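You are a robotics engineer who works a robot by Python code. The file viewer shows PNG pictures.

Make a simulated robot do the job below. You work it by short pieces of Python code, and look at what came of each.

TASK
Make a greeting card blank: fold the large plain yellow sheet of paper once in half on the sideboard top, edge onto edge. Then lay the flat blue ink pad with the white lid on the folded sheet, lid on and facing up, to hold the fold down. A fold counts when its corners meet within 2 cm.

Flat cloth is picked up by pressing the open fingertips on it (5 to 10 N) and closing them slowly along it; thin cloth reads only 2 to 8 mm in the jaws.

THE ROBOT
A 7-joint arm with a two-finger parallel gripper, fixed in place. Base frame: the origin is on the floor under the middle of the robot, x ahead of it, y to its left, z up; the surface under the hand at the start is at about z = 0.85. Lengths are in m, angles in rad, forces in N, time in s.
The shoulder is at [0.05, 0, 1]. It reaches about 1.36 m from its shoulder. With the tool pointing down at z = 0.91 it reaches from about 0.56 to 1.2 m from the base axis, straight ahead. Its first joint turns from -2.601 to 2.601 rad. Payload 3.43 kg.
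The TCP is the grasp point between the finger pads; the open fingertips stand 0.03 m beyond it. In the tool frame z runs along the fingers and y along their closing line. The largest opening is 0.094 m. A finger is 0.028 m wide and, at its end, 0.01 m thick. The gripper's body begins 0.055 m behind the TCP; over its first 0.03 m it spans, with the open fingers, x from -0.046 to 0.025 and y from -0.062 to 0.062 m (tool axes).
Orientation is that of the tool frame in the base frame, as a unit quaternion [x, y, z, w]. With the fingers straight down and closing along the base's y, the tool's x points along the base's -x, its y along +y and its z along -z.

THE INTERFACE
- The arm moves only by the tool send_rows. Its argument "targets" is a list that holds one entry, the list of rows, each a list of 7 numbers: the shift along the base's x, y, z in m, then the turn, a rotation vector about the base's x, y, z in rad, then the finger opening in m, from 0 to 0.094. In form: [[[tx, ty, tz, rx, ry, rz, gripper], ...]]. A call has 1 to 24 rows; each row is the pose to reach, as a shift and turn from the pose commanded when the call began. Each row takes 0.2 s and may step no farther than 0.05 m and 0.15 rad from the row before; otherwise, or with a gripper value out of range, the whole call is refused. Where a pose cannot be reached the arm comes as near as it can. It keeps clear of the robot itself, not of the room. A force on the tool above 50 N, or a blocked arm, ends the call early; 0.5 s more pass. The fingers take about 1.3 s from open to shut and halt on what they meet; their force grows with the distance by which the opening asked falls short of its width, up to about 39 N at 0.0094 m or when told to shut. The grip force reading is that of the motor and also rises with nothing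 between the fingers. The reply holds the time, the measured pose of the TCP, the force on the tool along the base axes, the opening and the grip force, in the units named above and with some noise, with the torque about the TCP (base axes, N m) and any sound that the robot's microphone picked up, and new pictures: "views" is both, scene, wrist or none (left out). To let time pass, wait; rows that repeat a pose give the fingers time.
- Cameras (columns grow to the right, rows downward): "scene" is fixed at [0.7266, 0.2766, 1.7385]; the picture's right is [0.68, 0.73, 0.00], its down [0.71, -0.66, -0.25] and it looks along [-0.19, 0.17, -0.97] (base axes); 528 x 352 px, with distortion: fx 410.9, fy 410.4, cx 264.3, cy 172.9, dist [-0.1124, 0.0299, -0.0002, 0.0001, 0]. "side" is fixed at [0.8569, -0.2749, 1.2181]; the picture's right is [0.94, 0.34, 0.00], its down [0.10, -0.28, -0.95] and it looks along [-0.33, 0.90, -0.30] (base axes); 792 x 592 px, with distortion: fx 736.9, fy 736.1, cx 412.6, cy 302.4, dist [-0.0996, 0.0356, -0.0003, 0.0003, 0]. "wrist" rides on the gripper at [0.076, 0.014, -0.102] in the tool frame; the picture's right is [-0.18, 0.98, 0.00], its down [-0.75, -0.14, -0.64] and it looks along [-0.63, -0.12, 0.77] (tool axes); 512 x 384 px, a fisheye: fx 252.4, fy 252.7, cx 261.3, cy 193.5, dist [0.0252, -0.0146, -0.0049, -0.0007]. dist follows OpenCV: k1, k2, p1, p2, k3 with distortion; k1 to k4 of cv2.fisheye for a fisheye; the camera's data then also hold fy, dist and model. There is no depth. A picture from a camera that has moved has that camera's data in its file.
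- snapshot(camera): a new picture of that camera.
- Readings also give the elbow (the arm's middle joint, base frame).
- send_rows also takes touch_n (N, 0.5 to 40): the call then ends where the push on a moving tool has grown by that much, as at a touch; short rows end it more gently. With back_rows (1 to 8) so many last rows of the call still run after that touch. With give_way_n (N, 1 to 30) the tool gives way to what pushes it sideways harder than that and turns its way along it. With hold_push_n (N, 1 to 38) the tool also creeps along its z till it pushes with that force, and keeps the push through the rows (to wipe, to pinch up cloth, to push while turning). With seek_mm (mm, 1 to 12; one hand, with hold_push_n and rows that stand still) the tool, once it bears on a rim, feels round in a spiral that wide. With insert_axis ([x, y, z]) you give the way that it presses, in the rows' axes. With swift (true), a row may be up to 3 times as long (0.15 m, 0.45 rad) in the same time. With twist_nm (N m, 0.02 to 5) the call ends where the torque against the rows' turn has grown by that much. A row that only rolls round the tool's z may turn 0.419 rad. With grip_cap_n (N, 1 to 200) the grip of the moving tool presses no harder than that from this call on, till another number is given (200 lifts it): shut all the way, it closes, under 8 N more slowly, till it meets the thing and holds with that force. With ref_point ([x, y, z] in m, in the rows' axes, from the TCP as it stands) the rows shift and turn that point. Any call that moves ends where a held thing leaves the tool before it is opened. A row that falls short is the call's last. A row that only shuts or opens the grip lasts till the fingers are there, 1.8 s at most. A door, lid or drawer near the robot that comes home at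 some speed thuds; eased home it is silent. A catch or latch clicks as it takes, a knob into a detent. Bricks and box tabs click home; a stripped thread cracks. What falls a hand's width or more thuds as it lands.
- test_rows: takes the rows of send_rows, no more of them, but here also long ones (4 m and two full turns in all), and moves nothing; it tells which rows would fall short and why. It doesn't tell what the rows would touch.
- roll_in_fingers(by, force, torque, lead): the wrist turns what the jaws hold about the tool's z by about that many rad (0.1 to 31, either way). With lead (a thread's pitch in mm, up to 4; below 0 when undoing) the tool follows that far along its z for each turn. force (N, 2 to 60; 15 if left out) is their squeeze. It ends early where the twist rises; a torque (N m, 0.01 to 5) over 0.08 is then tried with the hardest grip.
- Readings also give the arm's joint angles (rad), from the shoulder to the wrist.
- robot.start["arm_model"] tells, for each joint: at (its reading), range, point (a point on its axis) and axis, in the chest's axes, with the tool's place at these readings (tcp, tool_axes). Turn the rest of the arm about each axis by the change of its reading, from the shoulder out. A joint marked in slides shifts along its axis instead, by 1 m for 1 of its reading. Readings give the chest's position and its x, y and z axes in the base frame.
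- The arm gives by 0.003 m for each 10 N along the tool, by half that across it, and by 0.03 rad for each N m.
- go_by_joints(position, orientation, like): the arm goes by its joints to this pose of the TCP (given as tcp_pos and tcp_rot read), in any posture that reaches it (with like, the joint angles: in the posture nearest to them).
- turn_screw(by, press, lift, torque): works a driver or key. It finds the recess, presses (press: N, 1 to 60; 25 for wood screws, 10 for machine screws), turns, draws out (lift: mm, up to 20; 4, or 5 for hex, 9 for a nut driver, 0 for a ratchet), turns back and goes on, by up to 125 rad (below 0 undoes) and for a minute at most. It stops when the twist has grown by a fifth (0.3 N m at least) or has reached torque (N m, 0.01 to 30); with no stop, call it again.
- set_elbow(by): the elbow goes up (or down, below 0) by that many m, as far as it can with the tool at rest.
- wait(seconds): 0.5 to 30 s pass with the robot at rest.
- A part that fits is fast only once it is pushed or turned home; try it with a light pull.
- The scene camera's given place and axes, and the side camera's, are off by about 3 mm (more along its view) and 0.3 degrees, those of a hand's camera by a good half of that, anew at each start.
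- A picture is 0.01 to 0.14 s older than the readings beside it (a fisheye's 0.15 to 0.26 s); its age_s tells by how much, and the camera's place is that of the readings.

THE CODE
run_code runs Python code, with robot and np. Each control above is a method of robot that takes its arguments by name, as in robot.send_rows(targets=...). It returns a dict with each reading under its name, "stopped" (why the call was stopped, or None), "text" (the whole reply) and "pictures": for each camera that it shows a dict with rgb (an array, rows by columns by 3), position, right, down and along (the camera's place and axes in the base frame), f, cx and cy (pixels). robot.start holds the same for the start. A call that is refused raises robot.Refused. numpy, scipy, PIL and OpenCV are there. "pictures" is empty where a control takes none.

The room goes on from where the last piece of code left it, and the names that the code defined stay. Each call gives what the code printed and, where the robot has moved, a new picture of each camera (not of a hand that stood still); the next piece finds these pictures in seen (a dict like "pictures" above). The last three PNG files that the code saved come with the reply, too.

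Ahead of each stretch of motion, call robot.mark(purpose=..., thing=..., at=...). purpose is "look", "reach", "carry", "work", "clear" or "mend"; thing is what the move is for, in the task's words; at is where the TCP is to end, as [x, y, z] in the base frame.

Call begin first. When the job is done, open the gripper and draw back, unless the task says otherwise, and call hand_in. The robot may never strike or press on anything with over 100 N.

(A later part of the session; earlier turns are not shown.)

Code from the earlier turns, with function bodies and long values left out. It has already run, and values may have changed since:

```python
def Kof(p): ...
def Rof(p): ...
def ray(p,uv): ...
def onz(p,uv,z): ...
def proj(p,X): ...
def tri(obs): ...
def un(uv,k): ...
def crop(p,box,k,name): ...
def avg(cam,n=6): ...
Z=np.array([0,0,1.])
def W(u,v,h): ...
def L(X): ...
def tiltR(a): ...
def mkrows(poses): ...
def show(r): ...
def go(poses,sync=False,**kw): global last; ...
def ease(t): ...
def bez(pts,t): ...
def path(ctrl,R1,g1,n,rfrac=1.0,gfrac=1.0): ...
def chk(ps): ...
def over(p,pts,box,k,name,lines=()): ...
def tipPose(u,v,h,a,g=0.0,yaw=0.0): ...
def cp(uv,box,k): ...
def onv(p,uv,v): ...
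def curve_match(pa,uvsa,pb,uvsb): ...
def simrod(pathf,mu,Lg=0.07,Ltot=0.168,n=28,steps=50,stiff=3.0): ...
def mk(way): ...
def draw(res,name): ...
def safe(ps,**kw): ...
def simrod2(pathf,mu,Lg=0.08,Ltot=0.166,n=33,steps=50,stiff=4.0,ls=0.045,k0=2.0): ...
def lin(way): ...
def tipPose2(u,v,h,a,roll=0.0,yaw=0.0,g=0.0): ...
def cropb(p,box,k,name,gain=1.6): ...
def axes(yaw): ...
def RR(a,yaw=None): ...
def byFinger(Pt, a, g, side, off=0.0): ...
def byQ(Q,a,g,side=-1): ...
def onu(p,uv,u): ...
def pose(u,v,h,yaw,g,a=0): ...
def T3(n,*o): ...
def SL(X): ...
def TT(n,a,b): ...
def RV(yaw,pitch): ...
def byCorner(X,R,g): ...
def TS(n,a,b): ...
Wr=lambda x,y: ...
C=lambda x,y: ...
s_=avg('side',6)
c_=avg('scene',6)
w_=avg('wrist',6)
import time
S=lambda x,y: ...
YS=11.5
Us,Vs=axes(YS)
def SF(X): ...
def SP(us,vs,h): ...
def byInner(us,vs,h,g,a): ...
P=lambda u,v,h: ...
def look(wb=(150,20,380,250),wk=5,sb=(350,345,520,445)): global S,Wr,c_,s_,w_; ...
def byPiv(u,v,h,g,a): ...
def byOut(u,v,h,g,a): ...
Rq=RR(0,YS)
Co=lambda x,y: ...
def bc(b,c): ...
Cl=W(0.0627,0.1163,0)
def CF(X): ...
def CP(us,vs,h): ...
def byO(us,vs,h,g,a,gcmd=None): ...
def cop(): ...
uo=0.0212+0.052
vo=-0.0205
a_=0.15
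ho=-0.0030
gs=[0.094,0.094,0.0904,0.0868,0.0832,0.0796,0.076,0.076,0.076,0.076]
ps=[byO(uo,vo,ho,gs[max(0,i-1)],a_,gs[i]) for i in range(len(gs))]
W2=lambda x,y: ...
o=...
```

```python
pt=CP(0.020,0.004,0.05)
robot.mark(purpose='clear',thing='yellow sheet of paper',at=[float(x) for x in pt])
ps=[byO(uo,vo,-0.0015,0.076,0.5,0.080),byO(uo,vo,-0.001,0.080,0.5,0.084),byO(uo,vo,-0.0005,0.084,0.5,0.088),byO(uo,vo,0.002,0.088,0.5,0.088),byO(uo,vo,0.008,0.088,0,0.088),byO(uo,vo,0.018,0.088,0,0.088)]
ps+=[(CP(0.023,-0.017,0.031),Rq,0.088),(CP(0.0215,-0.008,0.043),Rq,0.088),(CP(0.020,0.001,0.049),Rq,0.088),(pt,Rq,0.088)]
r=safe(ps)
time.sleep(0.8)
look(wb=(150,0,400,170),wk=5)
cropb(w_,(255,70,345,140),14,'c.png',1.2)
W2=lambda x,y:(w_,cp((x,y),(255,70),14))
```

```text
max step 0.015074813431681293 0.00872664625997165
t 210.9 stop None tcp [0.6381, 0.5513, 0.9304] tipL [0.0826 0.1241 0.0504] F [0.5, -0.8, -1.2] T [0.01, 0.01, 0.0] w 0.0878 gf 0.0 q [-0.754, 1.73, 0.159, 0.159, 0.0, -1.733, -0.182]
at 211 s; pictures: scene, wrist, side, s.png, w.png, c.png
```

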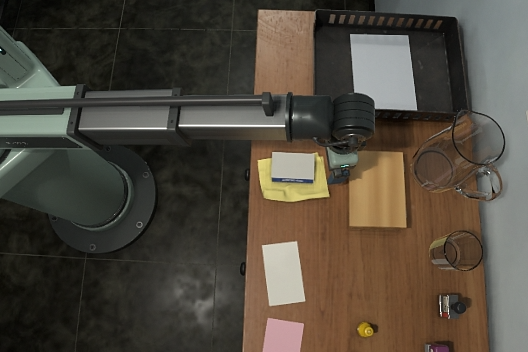

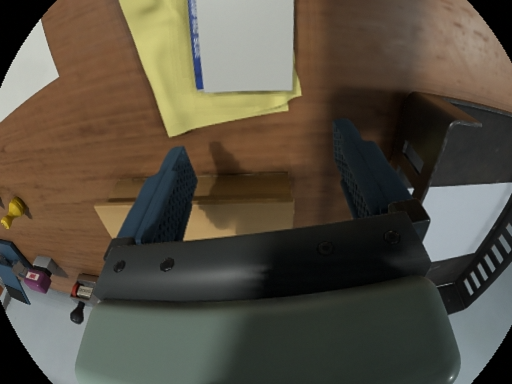

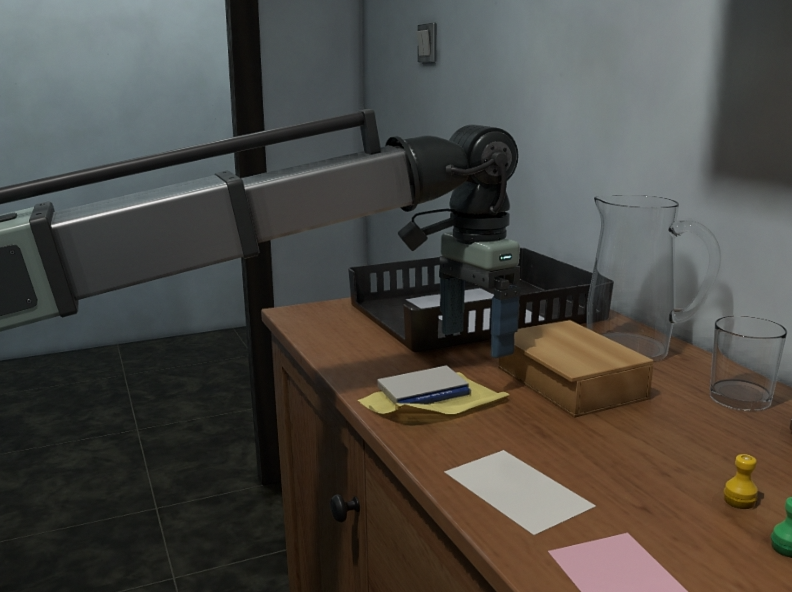

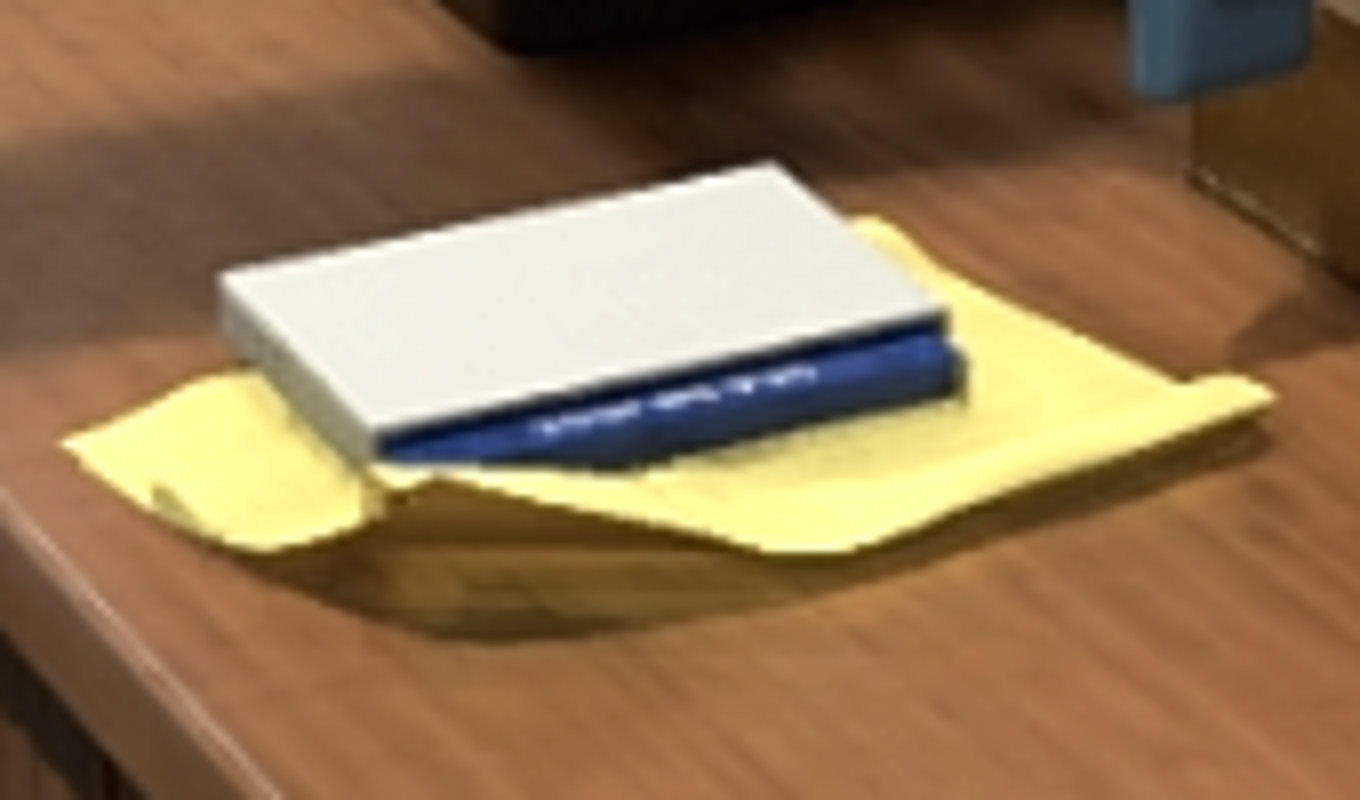

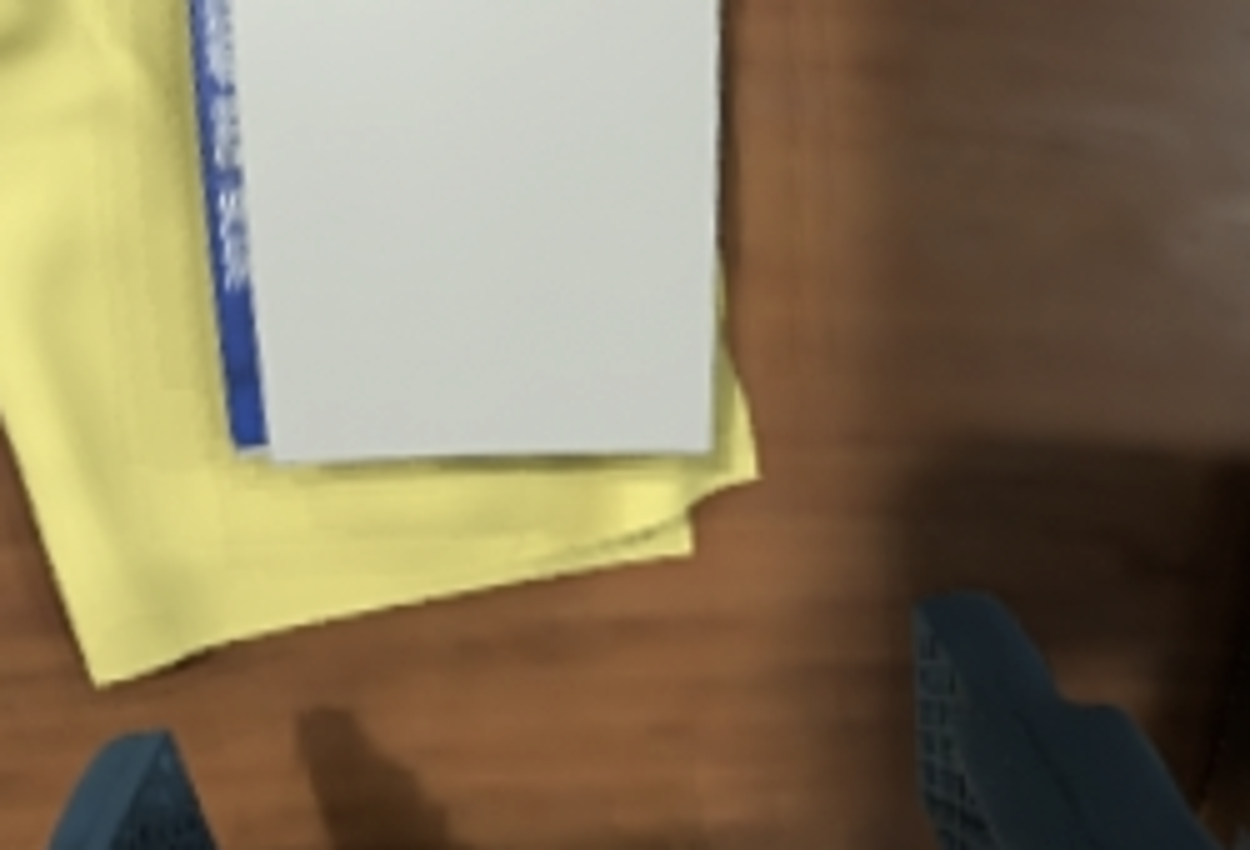

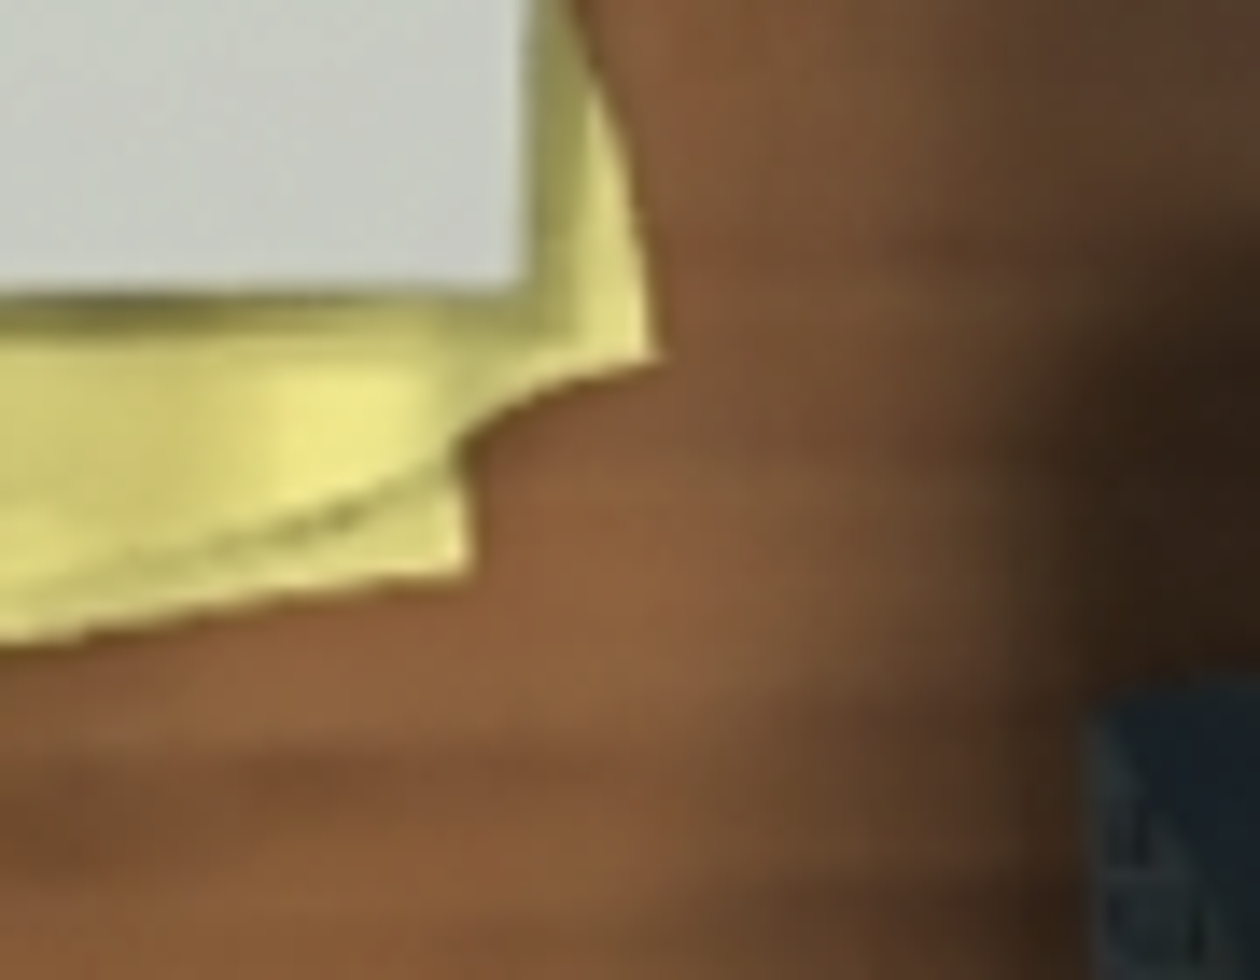

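```python
bc((668,358),(474,580))
c_=avg('scene',12)
cropb(c_,(250,140,340,210),14,'c.png',1.1)
K2=T3('K2',S(1279,398),Wr(97,689))
```

```text
0.001 [0.0534 0.1048 0.001 ] [0.0629 0.118  0.001 ] 0.0163 [-0.0119 -0.0111  0.    ]
0.004 [0.0539 0.1039 0.004 ] [0.0629 0.118  0.001 ] 0.017 [-0.0116 -0.0122  0.003 ]
0.007 [0.0544 0.1029 0.007 ] [0.0629 0.118  0.001 ] 0.0183 [-0.0113 -0.0132  0.006 ]
0.01 [0.0549 0.102  0.01  ] [0.0629 0.118  0.001 ] 0.02 [-0.0109 -0.0142  0.009 ]
K2 [0.1558 0.1353 0.0099] [0.0006, 0.0006]
at 211 s; pictures: c.png
```

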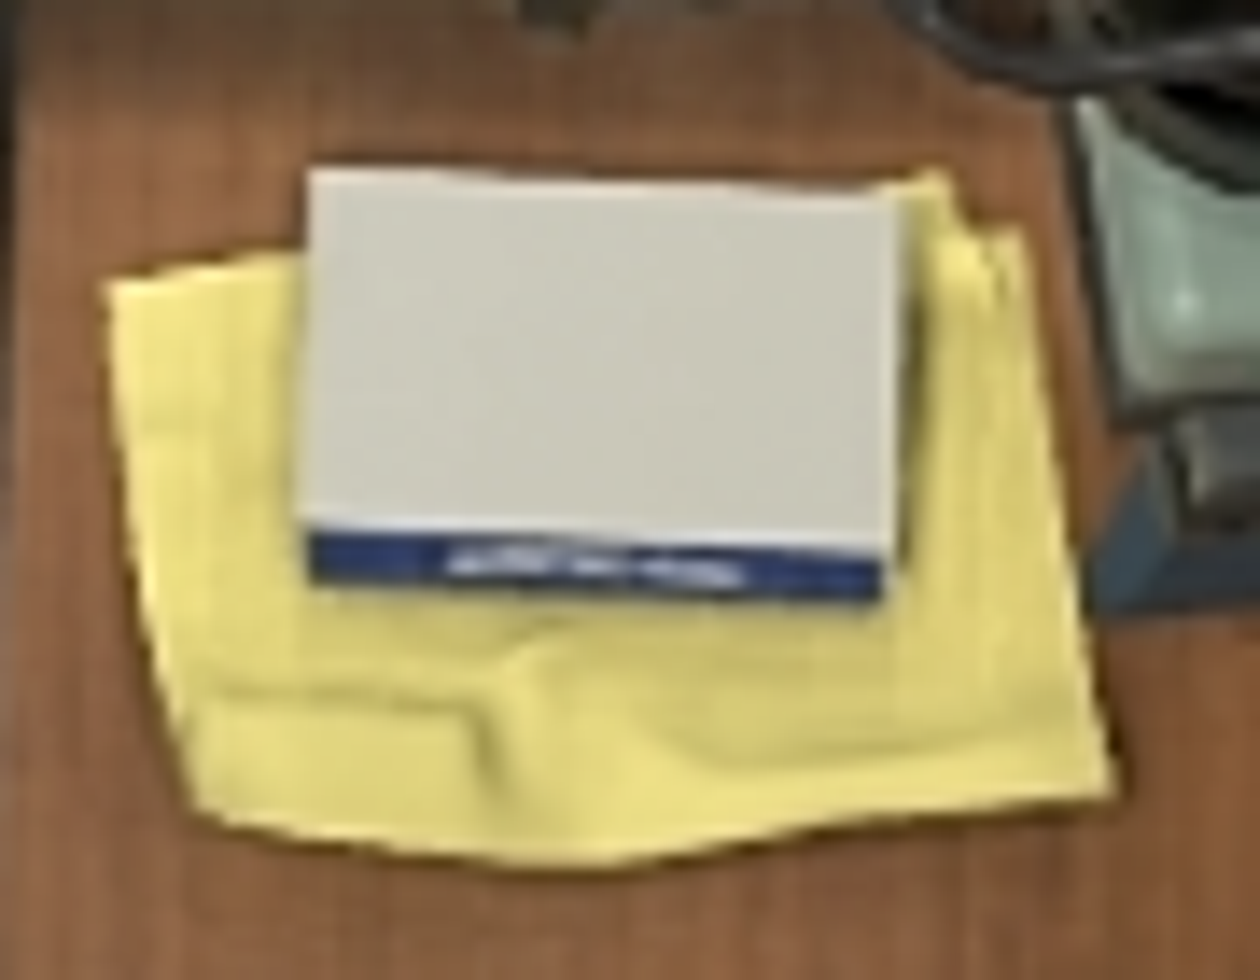

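```python
C2=lambda x,y:(c_,cp((x,y),(250,140),14))
B3=T3('B',W2(668,358),C2(946,166)); C3=T3('C',W2(474,580),C2(1022,227)); print(np.linalg.norm(B3-C3),CF(B3)-CF(C3))
print('scene only',np.linalg.norm(onz(*C2(946,166),0.851)-onz(*C2(1022,227),0.851)))
Aa=T3('A',S(55,444),C2(100,281))
K1=T3('K1',S(435,475),C2(198,812)); T3('apex',S(365,468),C2(205,695))
Km_=T3('Kmid',S(830,555),C2(590,868))
pc=[T3('pad',S(217,274),C2(308,168)),T3('pad',S(775,158),C2(903,197)),T3('pad',S(950,310),C2(893,552)),T3('pad',S(378,430),C2(298,522))]
print('pad centre',L(np.mean(pc,0)))
```

```text
B [0.0571 0.0988 0.018 ] [0.0011, 0.0011]
C [0.0654 0.1117 0.0156] [0.0011, 0.0011]
0.015510327859894712 [-0.0107 -0.011   0.0024]
scene only 0.01582843897739956
A [ 0.0854 -0.0326  0.0017] [0.0024, 0.0024]
K1 [ 0.1768 -0.0084  0.0323] [0.0024, 0.0024]
apex [ 0.1565 -0.0099  0.0247] [0.0016, 0.0016]
Kmid [0.1751 0.0517 0.0086] [0.0014, 0.0014]
pad [ 0.0682 -0.0009  0.0168] [0.0022, 0.0022]
pad [0.0654 0.093  0.0201] [0.0018, 0.0018]
pad [0.1227 0.0952 0.017 ] [0.0019, 0.0019]
pad [0.1259 0.0027 0.0152] [0.0025, 0.0025]
pad centre [0.0955 0.0475 0.0173]
at 211 s; pictures: none, as the robot has not moved
```

```python
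robot.mark(purpose='work',thing='yellow sheet of paper',at=[float(x) for x in P(0.189,-0.004,0.004)])
ps=path([P(0.12,0.07,0.062),P(0.172,0.004,0.066),P(0.1785,-0.0005,0.040)],Rq,0.0,8,gfrac=0.7)
ps+=[(P(*q),Rq,0.0) for q in ((0.180,-0.001,0.034),(0.1825,-0.002,0.027),(0.1855,-0.003,0.020),(0.1875,-0.0035,0.013),(0.189,-0.004,0.007),(0.189,-0.004,0.0035),(0.189,-0.004,0.002))]
r=safe(ps)
r=robot.wait(seconds=1.5); show(r)
look(wb=(170,50,420,230),wk=5)
```

```text
max step 0.03573218898748455 0.0
t 214.2 stop None tcp [0.6147, 0.3867, 0.8811] tipL [ 0.1892 -0.0033  0.0011] F [-0.6, 0.4, 1.3] T [-0.02, -0.01, 0.0] w 0.0001 gf 20.2 q [-0.6, 1.689, 0.094, 0.094, 0.002, -1.689, -0.337]
t 215.7 stop None tcp [0.6146, 0.3868, 0.8813] tipL [ 0.1891 -0.0033  0.0013] F [0.1, 1.0, -0.1] T [-0.02, 0.02, -0.02] w 0.0001 gf 19.6 q [-0.6, 1.689, 0.094, 0.094, 0.002, -1.689, -0.337]
at 216 s; pictures: scene, wrist, side, s.png, w.png, c.png
```

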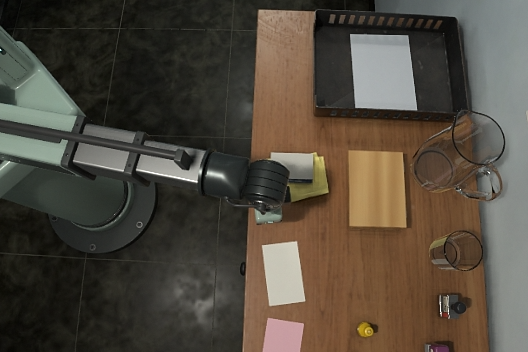

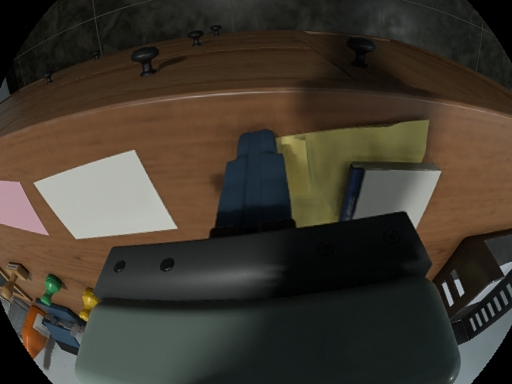

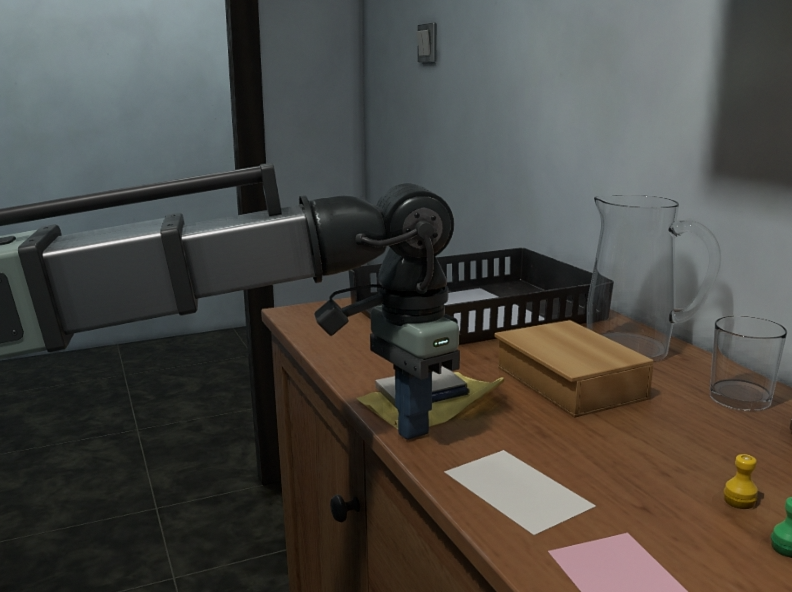

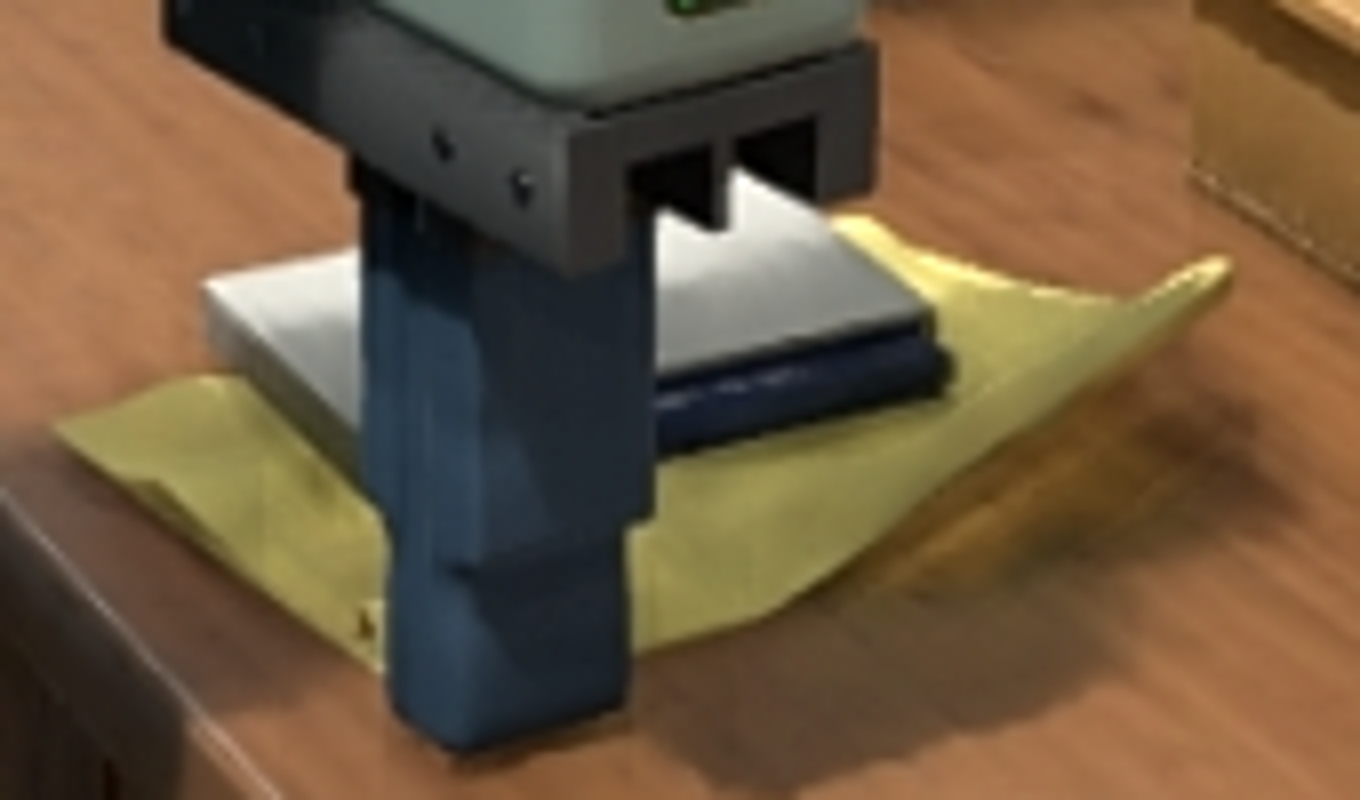

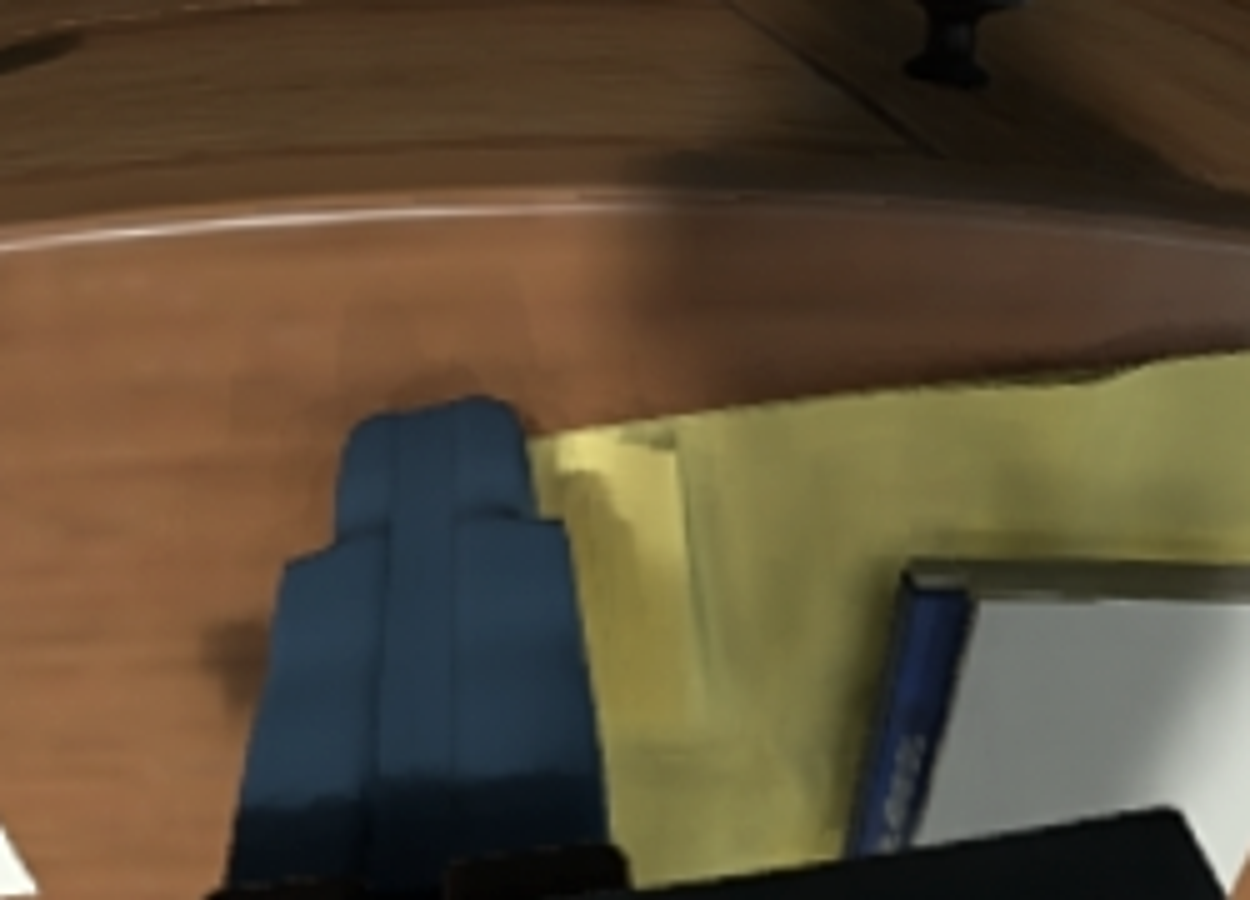

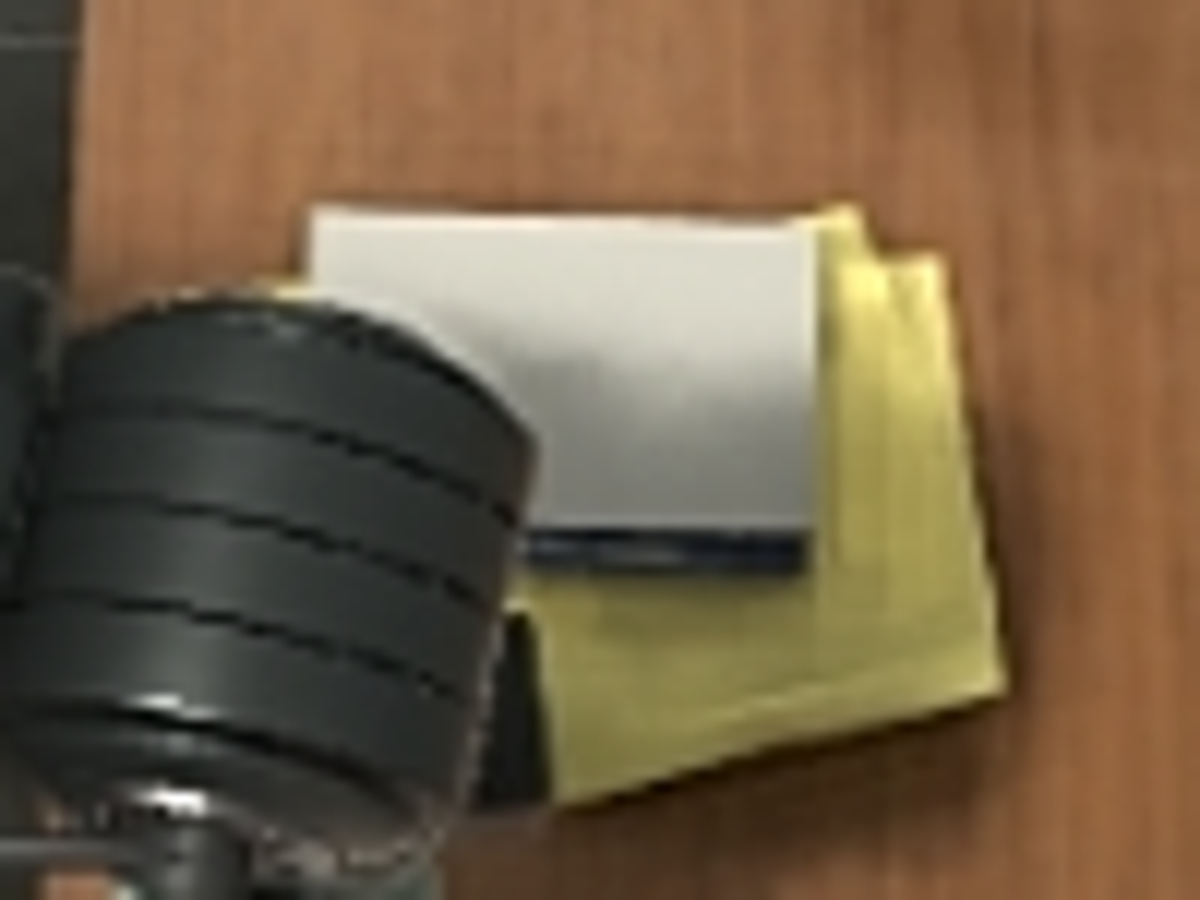

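```python
robot.mark(purpose='clear',thing='yellow sheet of paper',at=[float(x) for x in P(0.183,-0.012,0.06)])
ps=[(P(*q),Rq,0.0) for q in ((0.189,-0.004,0.006),(0.188,-0.0035,0.013),(0.1865,-0.003,0.022),(0.1845,-0.003,0.033),(0.183,-0.006,0.046),(0.183,-0.010,0.056),(0.183,-0.012,0.060))]
r=safe(ps)
time.sleep(0.8)
look(wb=(200,50,450,230),wk=5)
c_=avg('scene',12); cropb(c_,(250,140,340,210),14,'c.png',1.2)
```

```text
max step 0.01342572158209748 0.0
t 217.5 stop None tcp [0.6047, 0.3869, 0.9401] tipL [ 0.1824 -0.0106  0.0601] F [-1.0, 0.6, 0.3] T [0.0, -0.01, -0.03] w 0.0001 gf 20.2 q [-0.607, 1.775, 0.094, 0.094, 0.002, -1.775, -0.33]
at 218 s; pictures: scene, wrist, side, s.png, w.png, c.png
```

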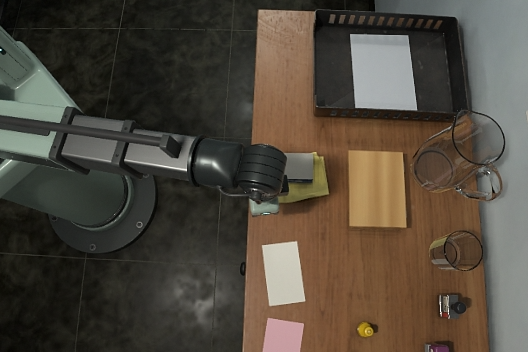

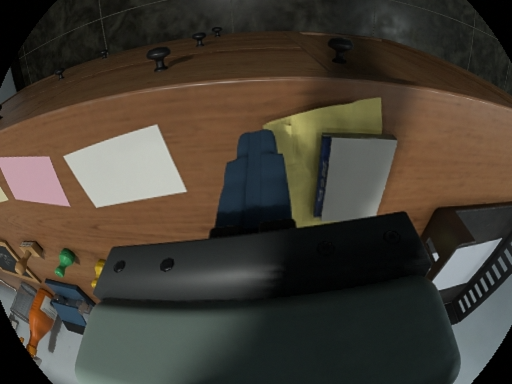

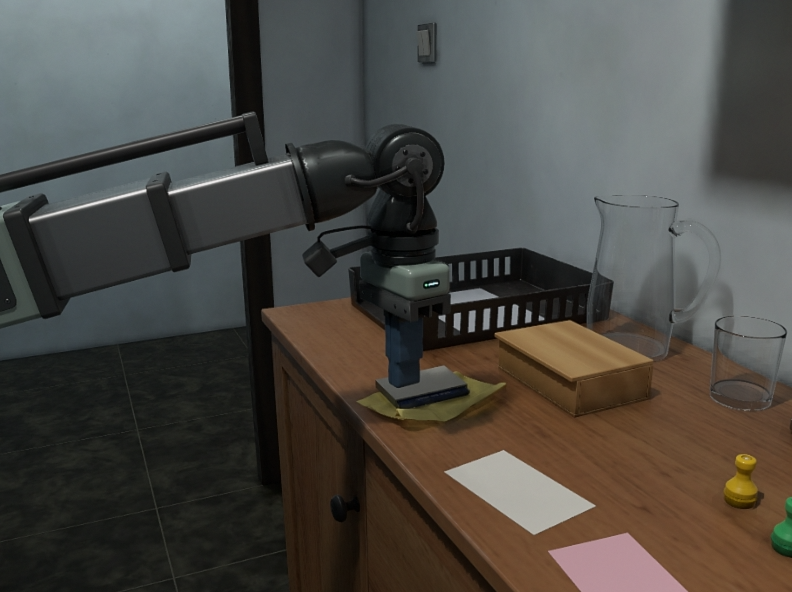

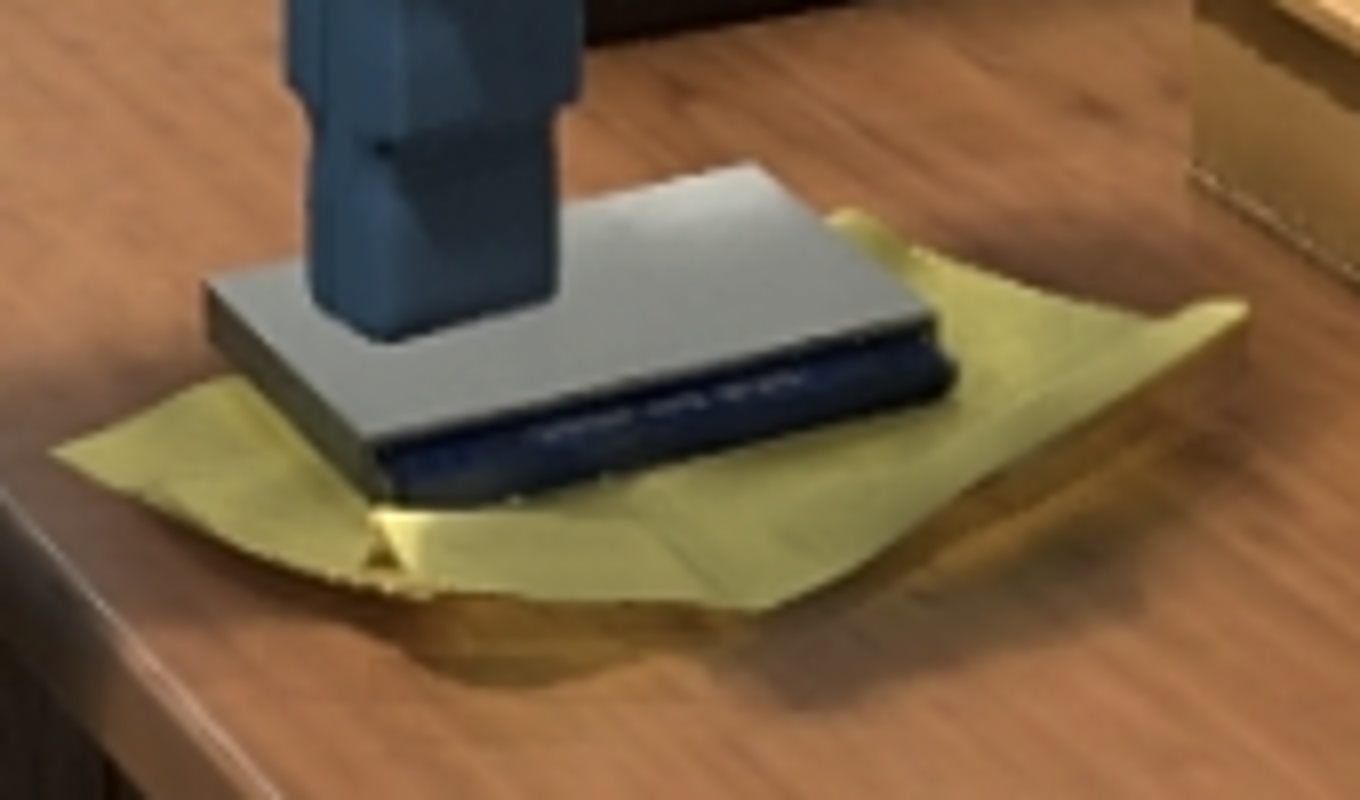

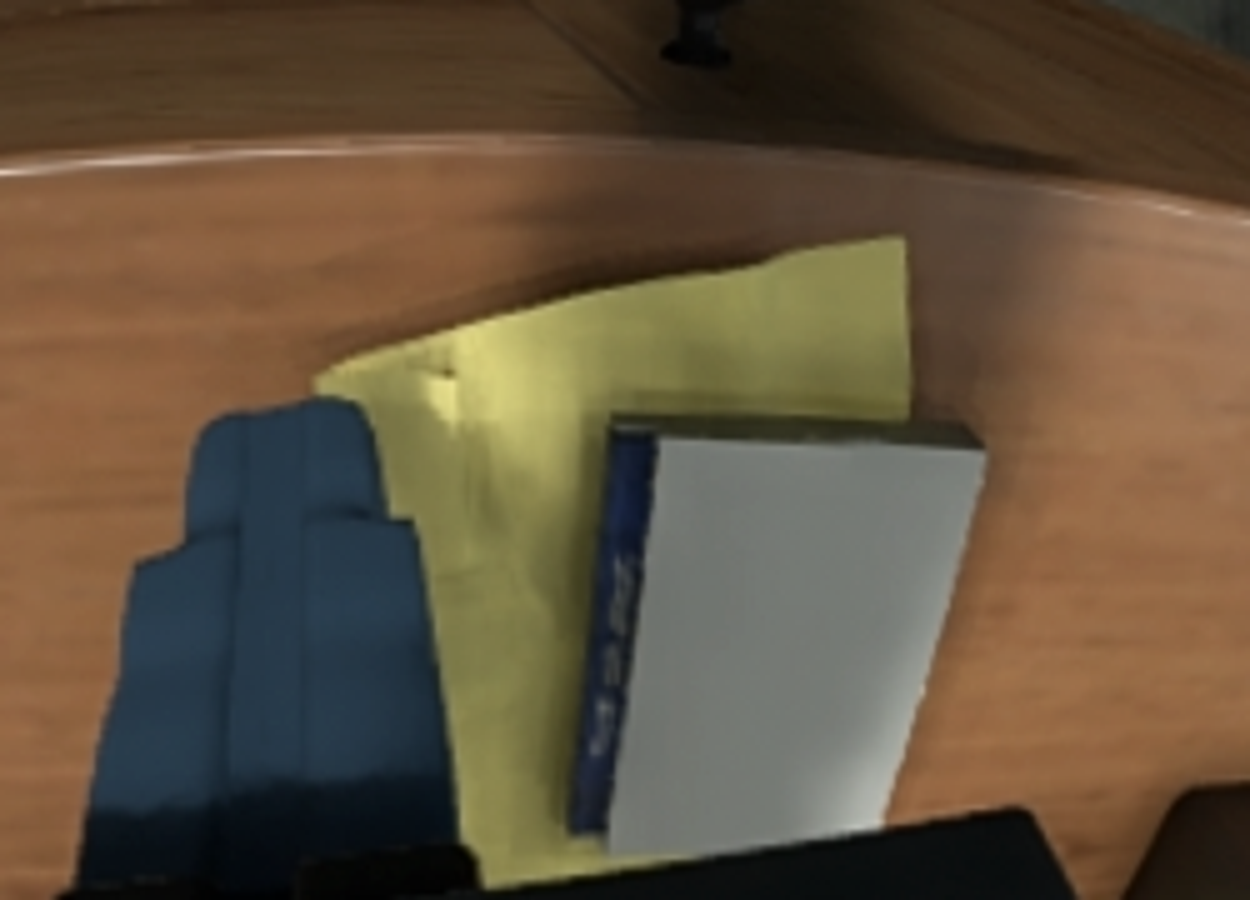

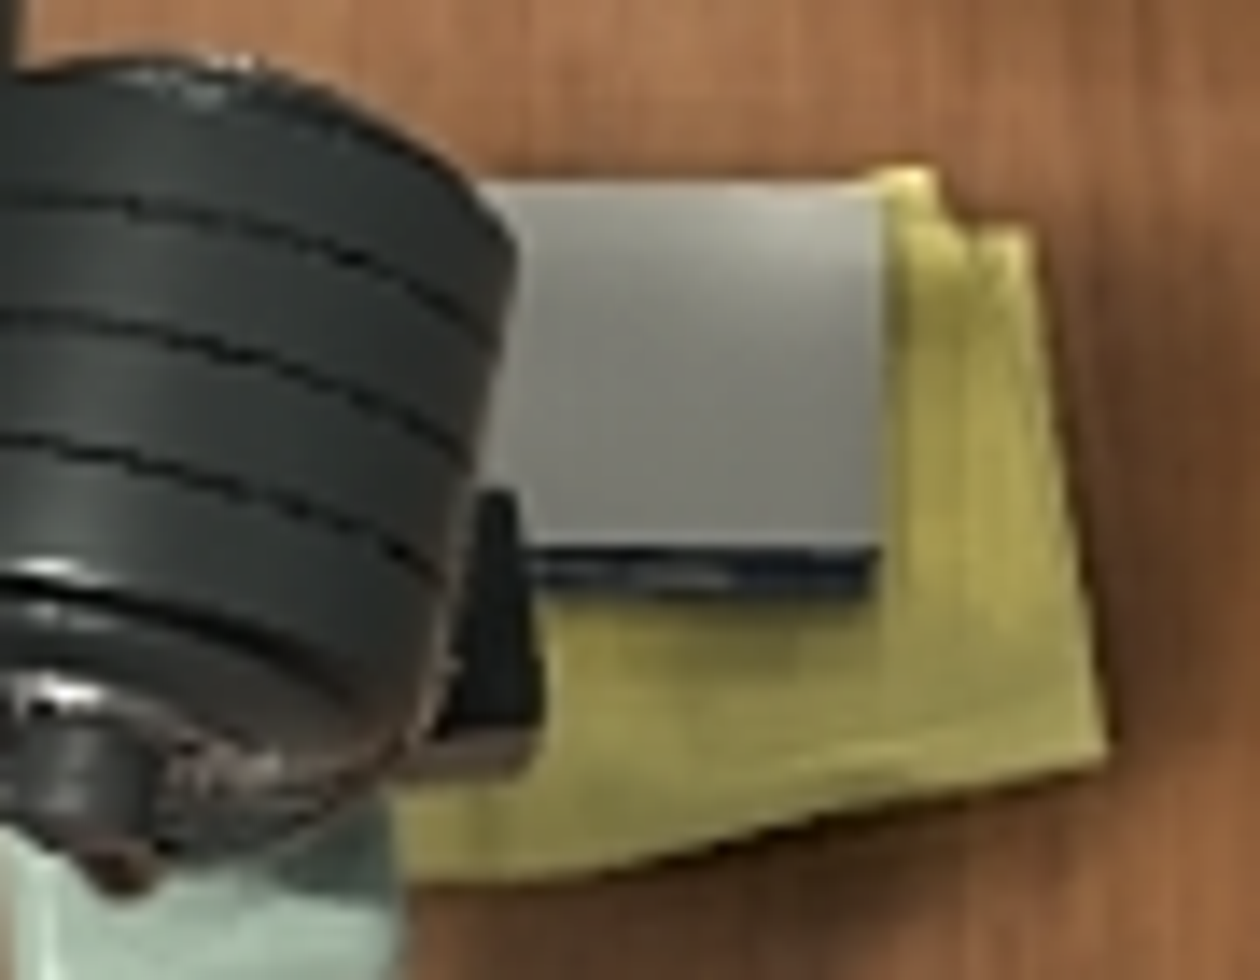

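```python
K2=T3('K2',S(1250,304),C2(1110,762))
K1=T3('K1',S(430,597),Wr(313,382)); T3('apex',S(372,512),Wr(460,380)); Aa=T3('A',S(48,454),Wr(906,235))
print('BC',np.linalg.norm(onz(*C2(935,163),0.851)-onz(*C2(1032,226),0.851)))
k=L(K2); ku,kv,kh=k[0]-0.001,k[1]+0.002,k[2]-0.001
robot.mark(purpose='work',thing='yellow sheet of paper',at=[float(x) for x in P(ku+0.001,kv-0.004,0.010)])
ps=path([P(0.17,0.04,0.066),P(ku-0.003,kv-0.012,0.062),P(ku-0.003,kv-0.008,kh+0.008)],Rq,0.0,7)
ps+=[(P(ku-0.003+du,kv-0.008+du,h),Rq,0.0) for du,h in ((0,kh+0.002),(0.0015,kh-0.005),(0.003,0.015),(0.004,0.0115),(0.004,0.0105))]
ps+=[(P(ku-0.003+du,kv-0.008+du,h),Rq,0.0) for du,h in ((0.004,0.0105),(0.003,0.015),(0.001,0.024),(0.0,0.034))]
ps+=[(P(ku-0.008,kv-0.005,0.043),Rq,0.0),(P(ku-0.014,kv-0.002,0.047),Rq,0.0)]
r=safe(ps)
time.sleep(0.8)
look(wb=(200,0,440,180),wk=5)
cropb(w_,(320,70,410,140),14,'c.png',1.3)
W2=lambda x,y:(w_,cp((x,y),(320,70),14))
```

```text
K2 [0.1545 0.1288 0.0251] [0.0009, 0.0009]
K1 [ 0.1816 -0.0081  0.0165] [0.0005, 0.0005]
apex [ 0.1599 -0.009   0.0189] [0.0005, 0.0005]
A [ 0.0833 -0.0317 -0.0016] [0.001, 0.001]
BC 0.018728787696096746
max step 0.03541349485593296 0.0
t 221.5 stop None tcp [0.681, 0.5129, 0.9266] tipL [0.1398 0.1304 0.0466] F [0.5, 0.4, -0.1] T [0.01, 0.01, -0.01] w 0.0001 gf 19.7 q [-0.682, 1.726, 0.161, 0.161, 0.002, -1.724, -0.255]
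at 222 s; pictures: scene, wrist, side, s.png, w.png, c.png
```

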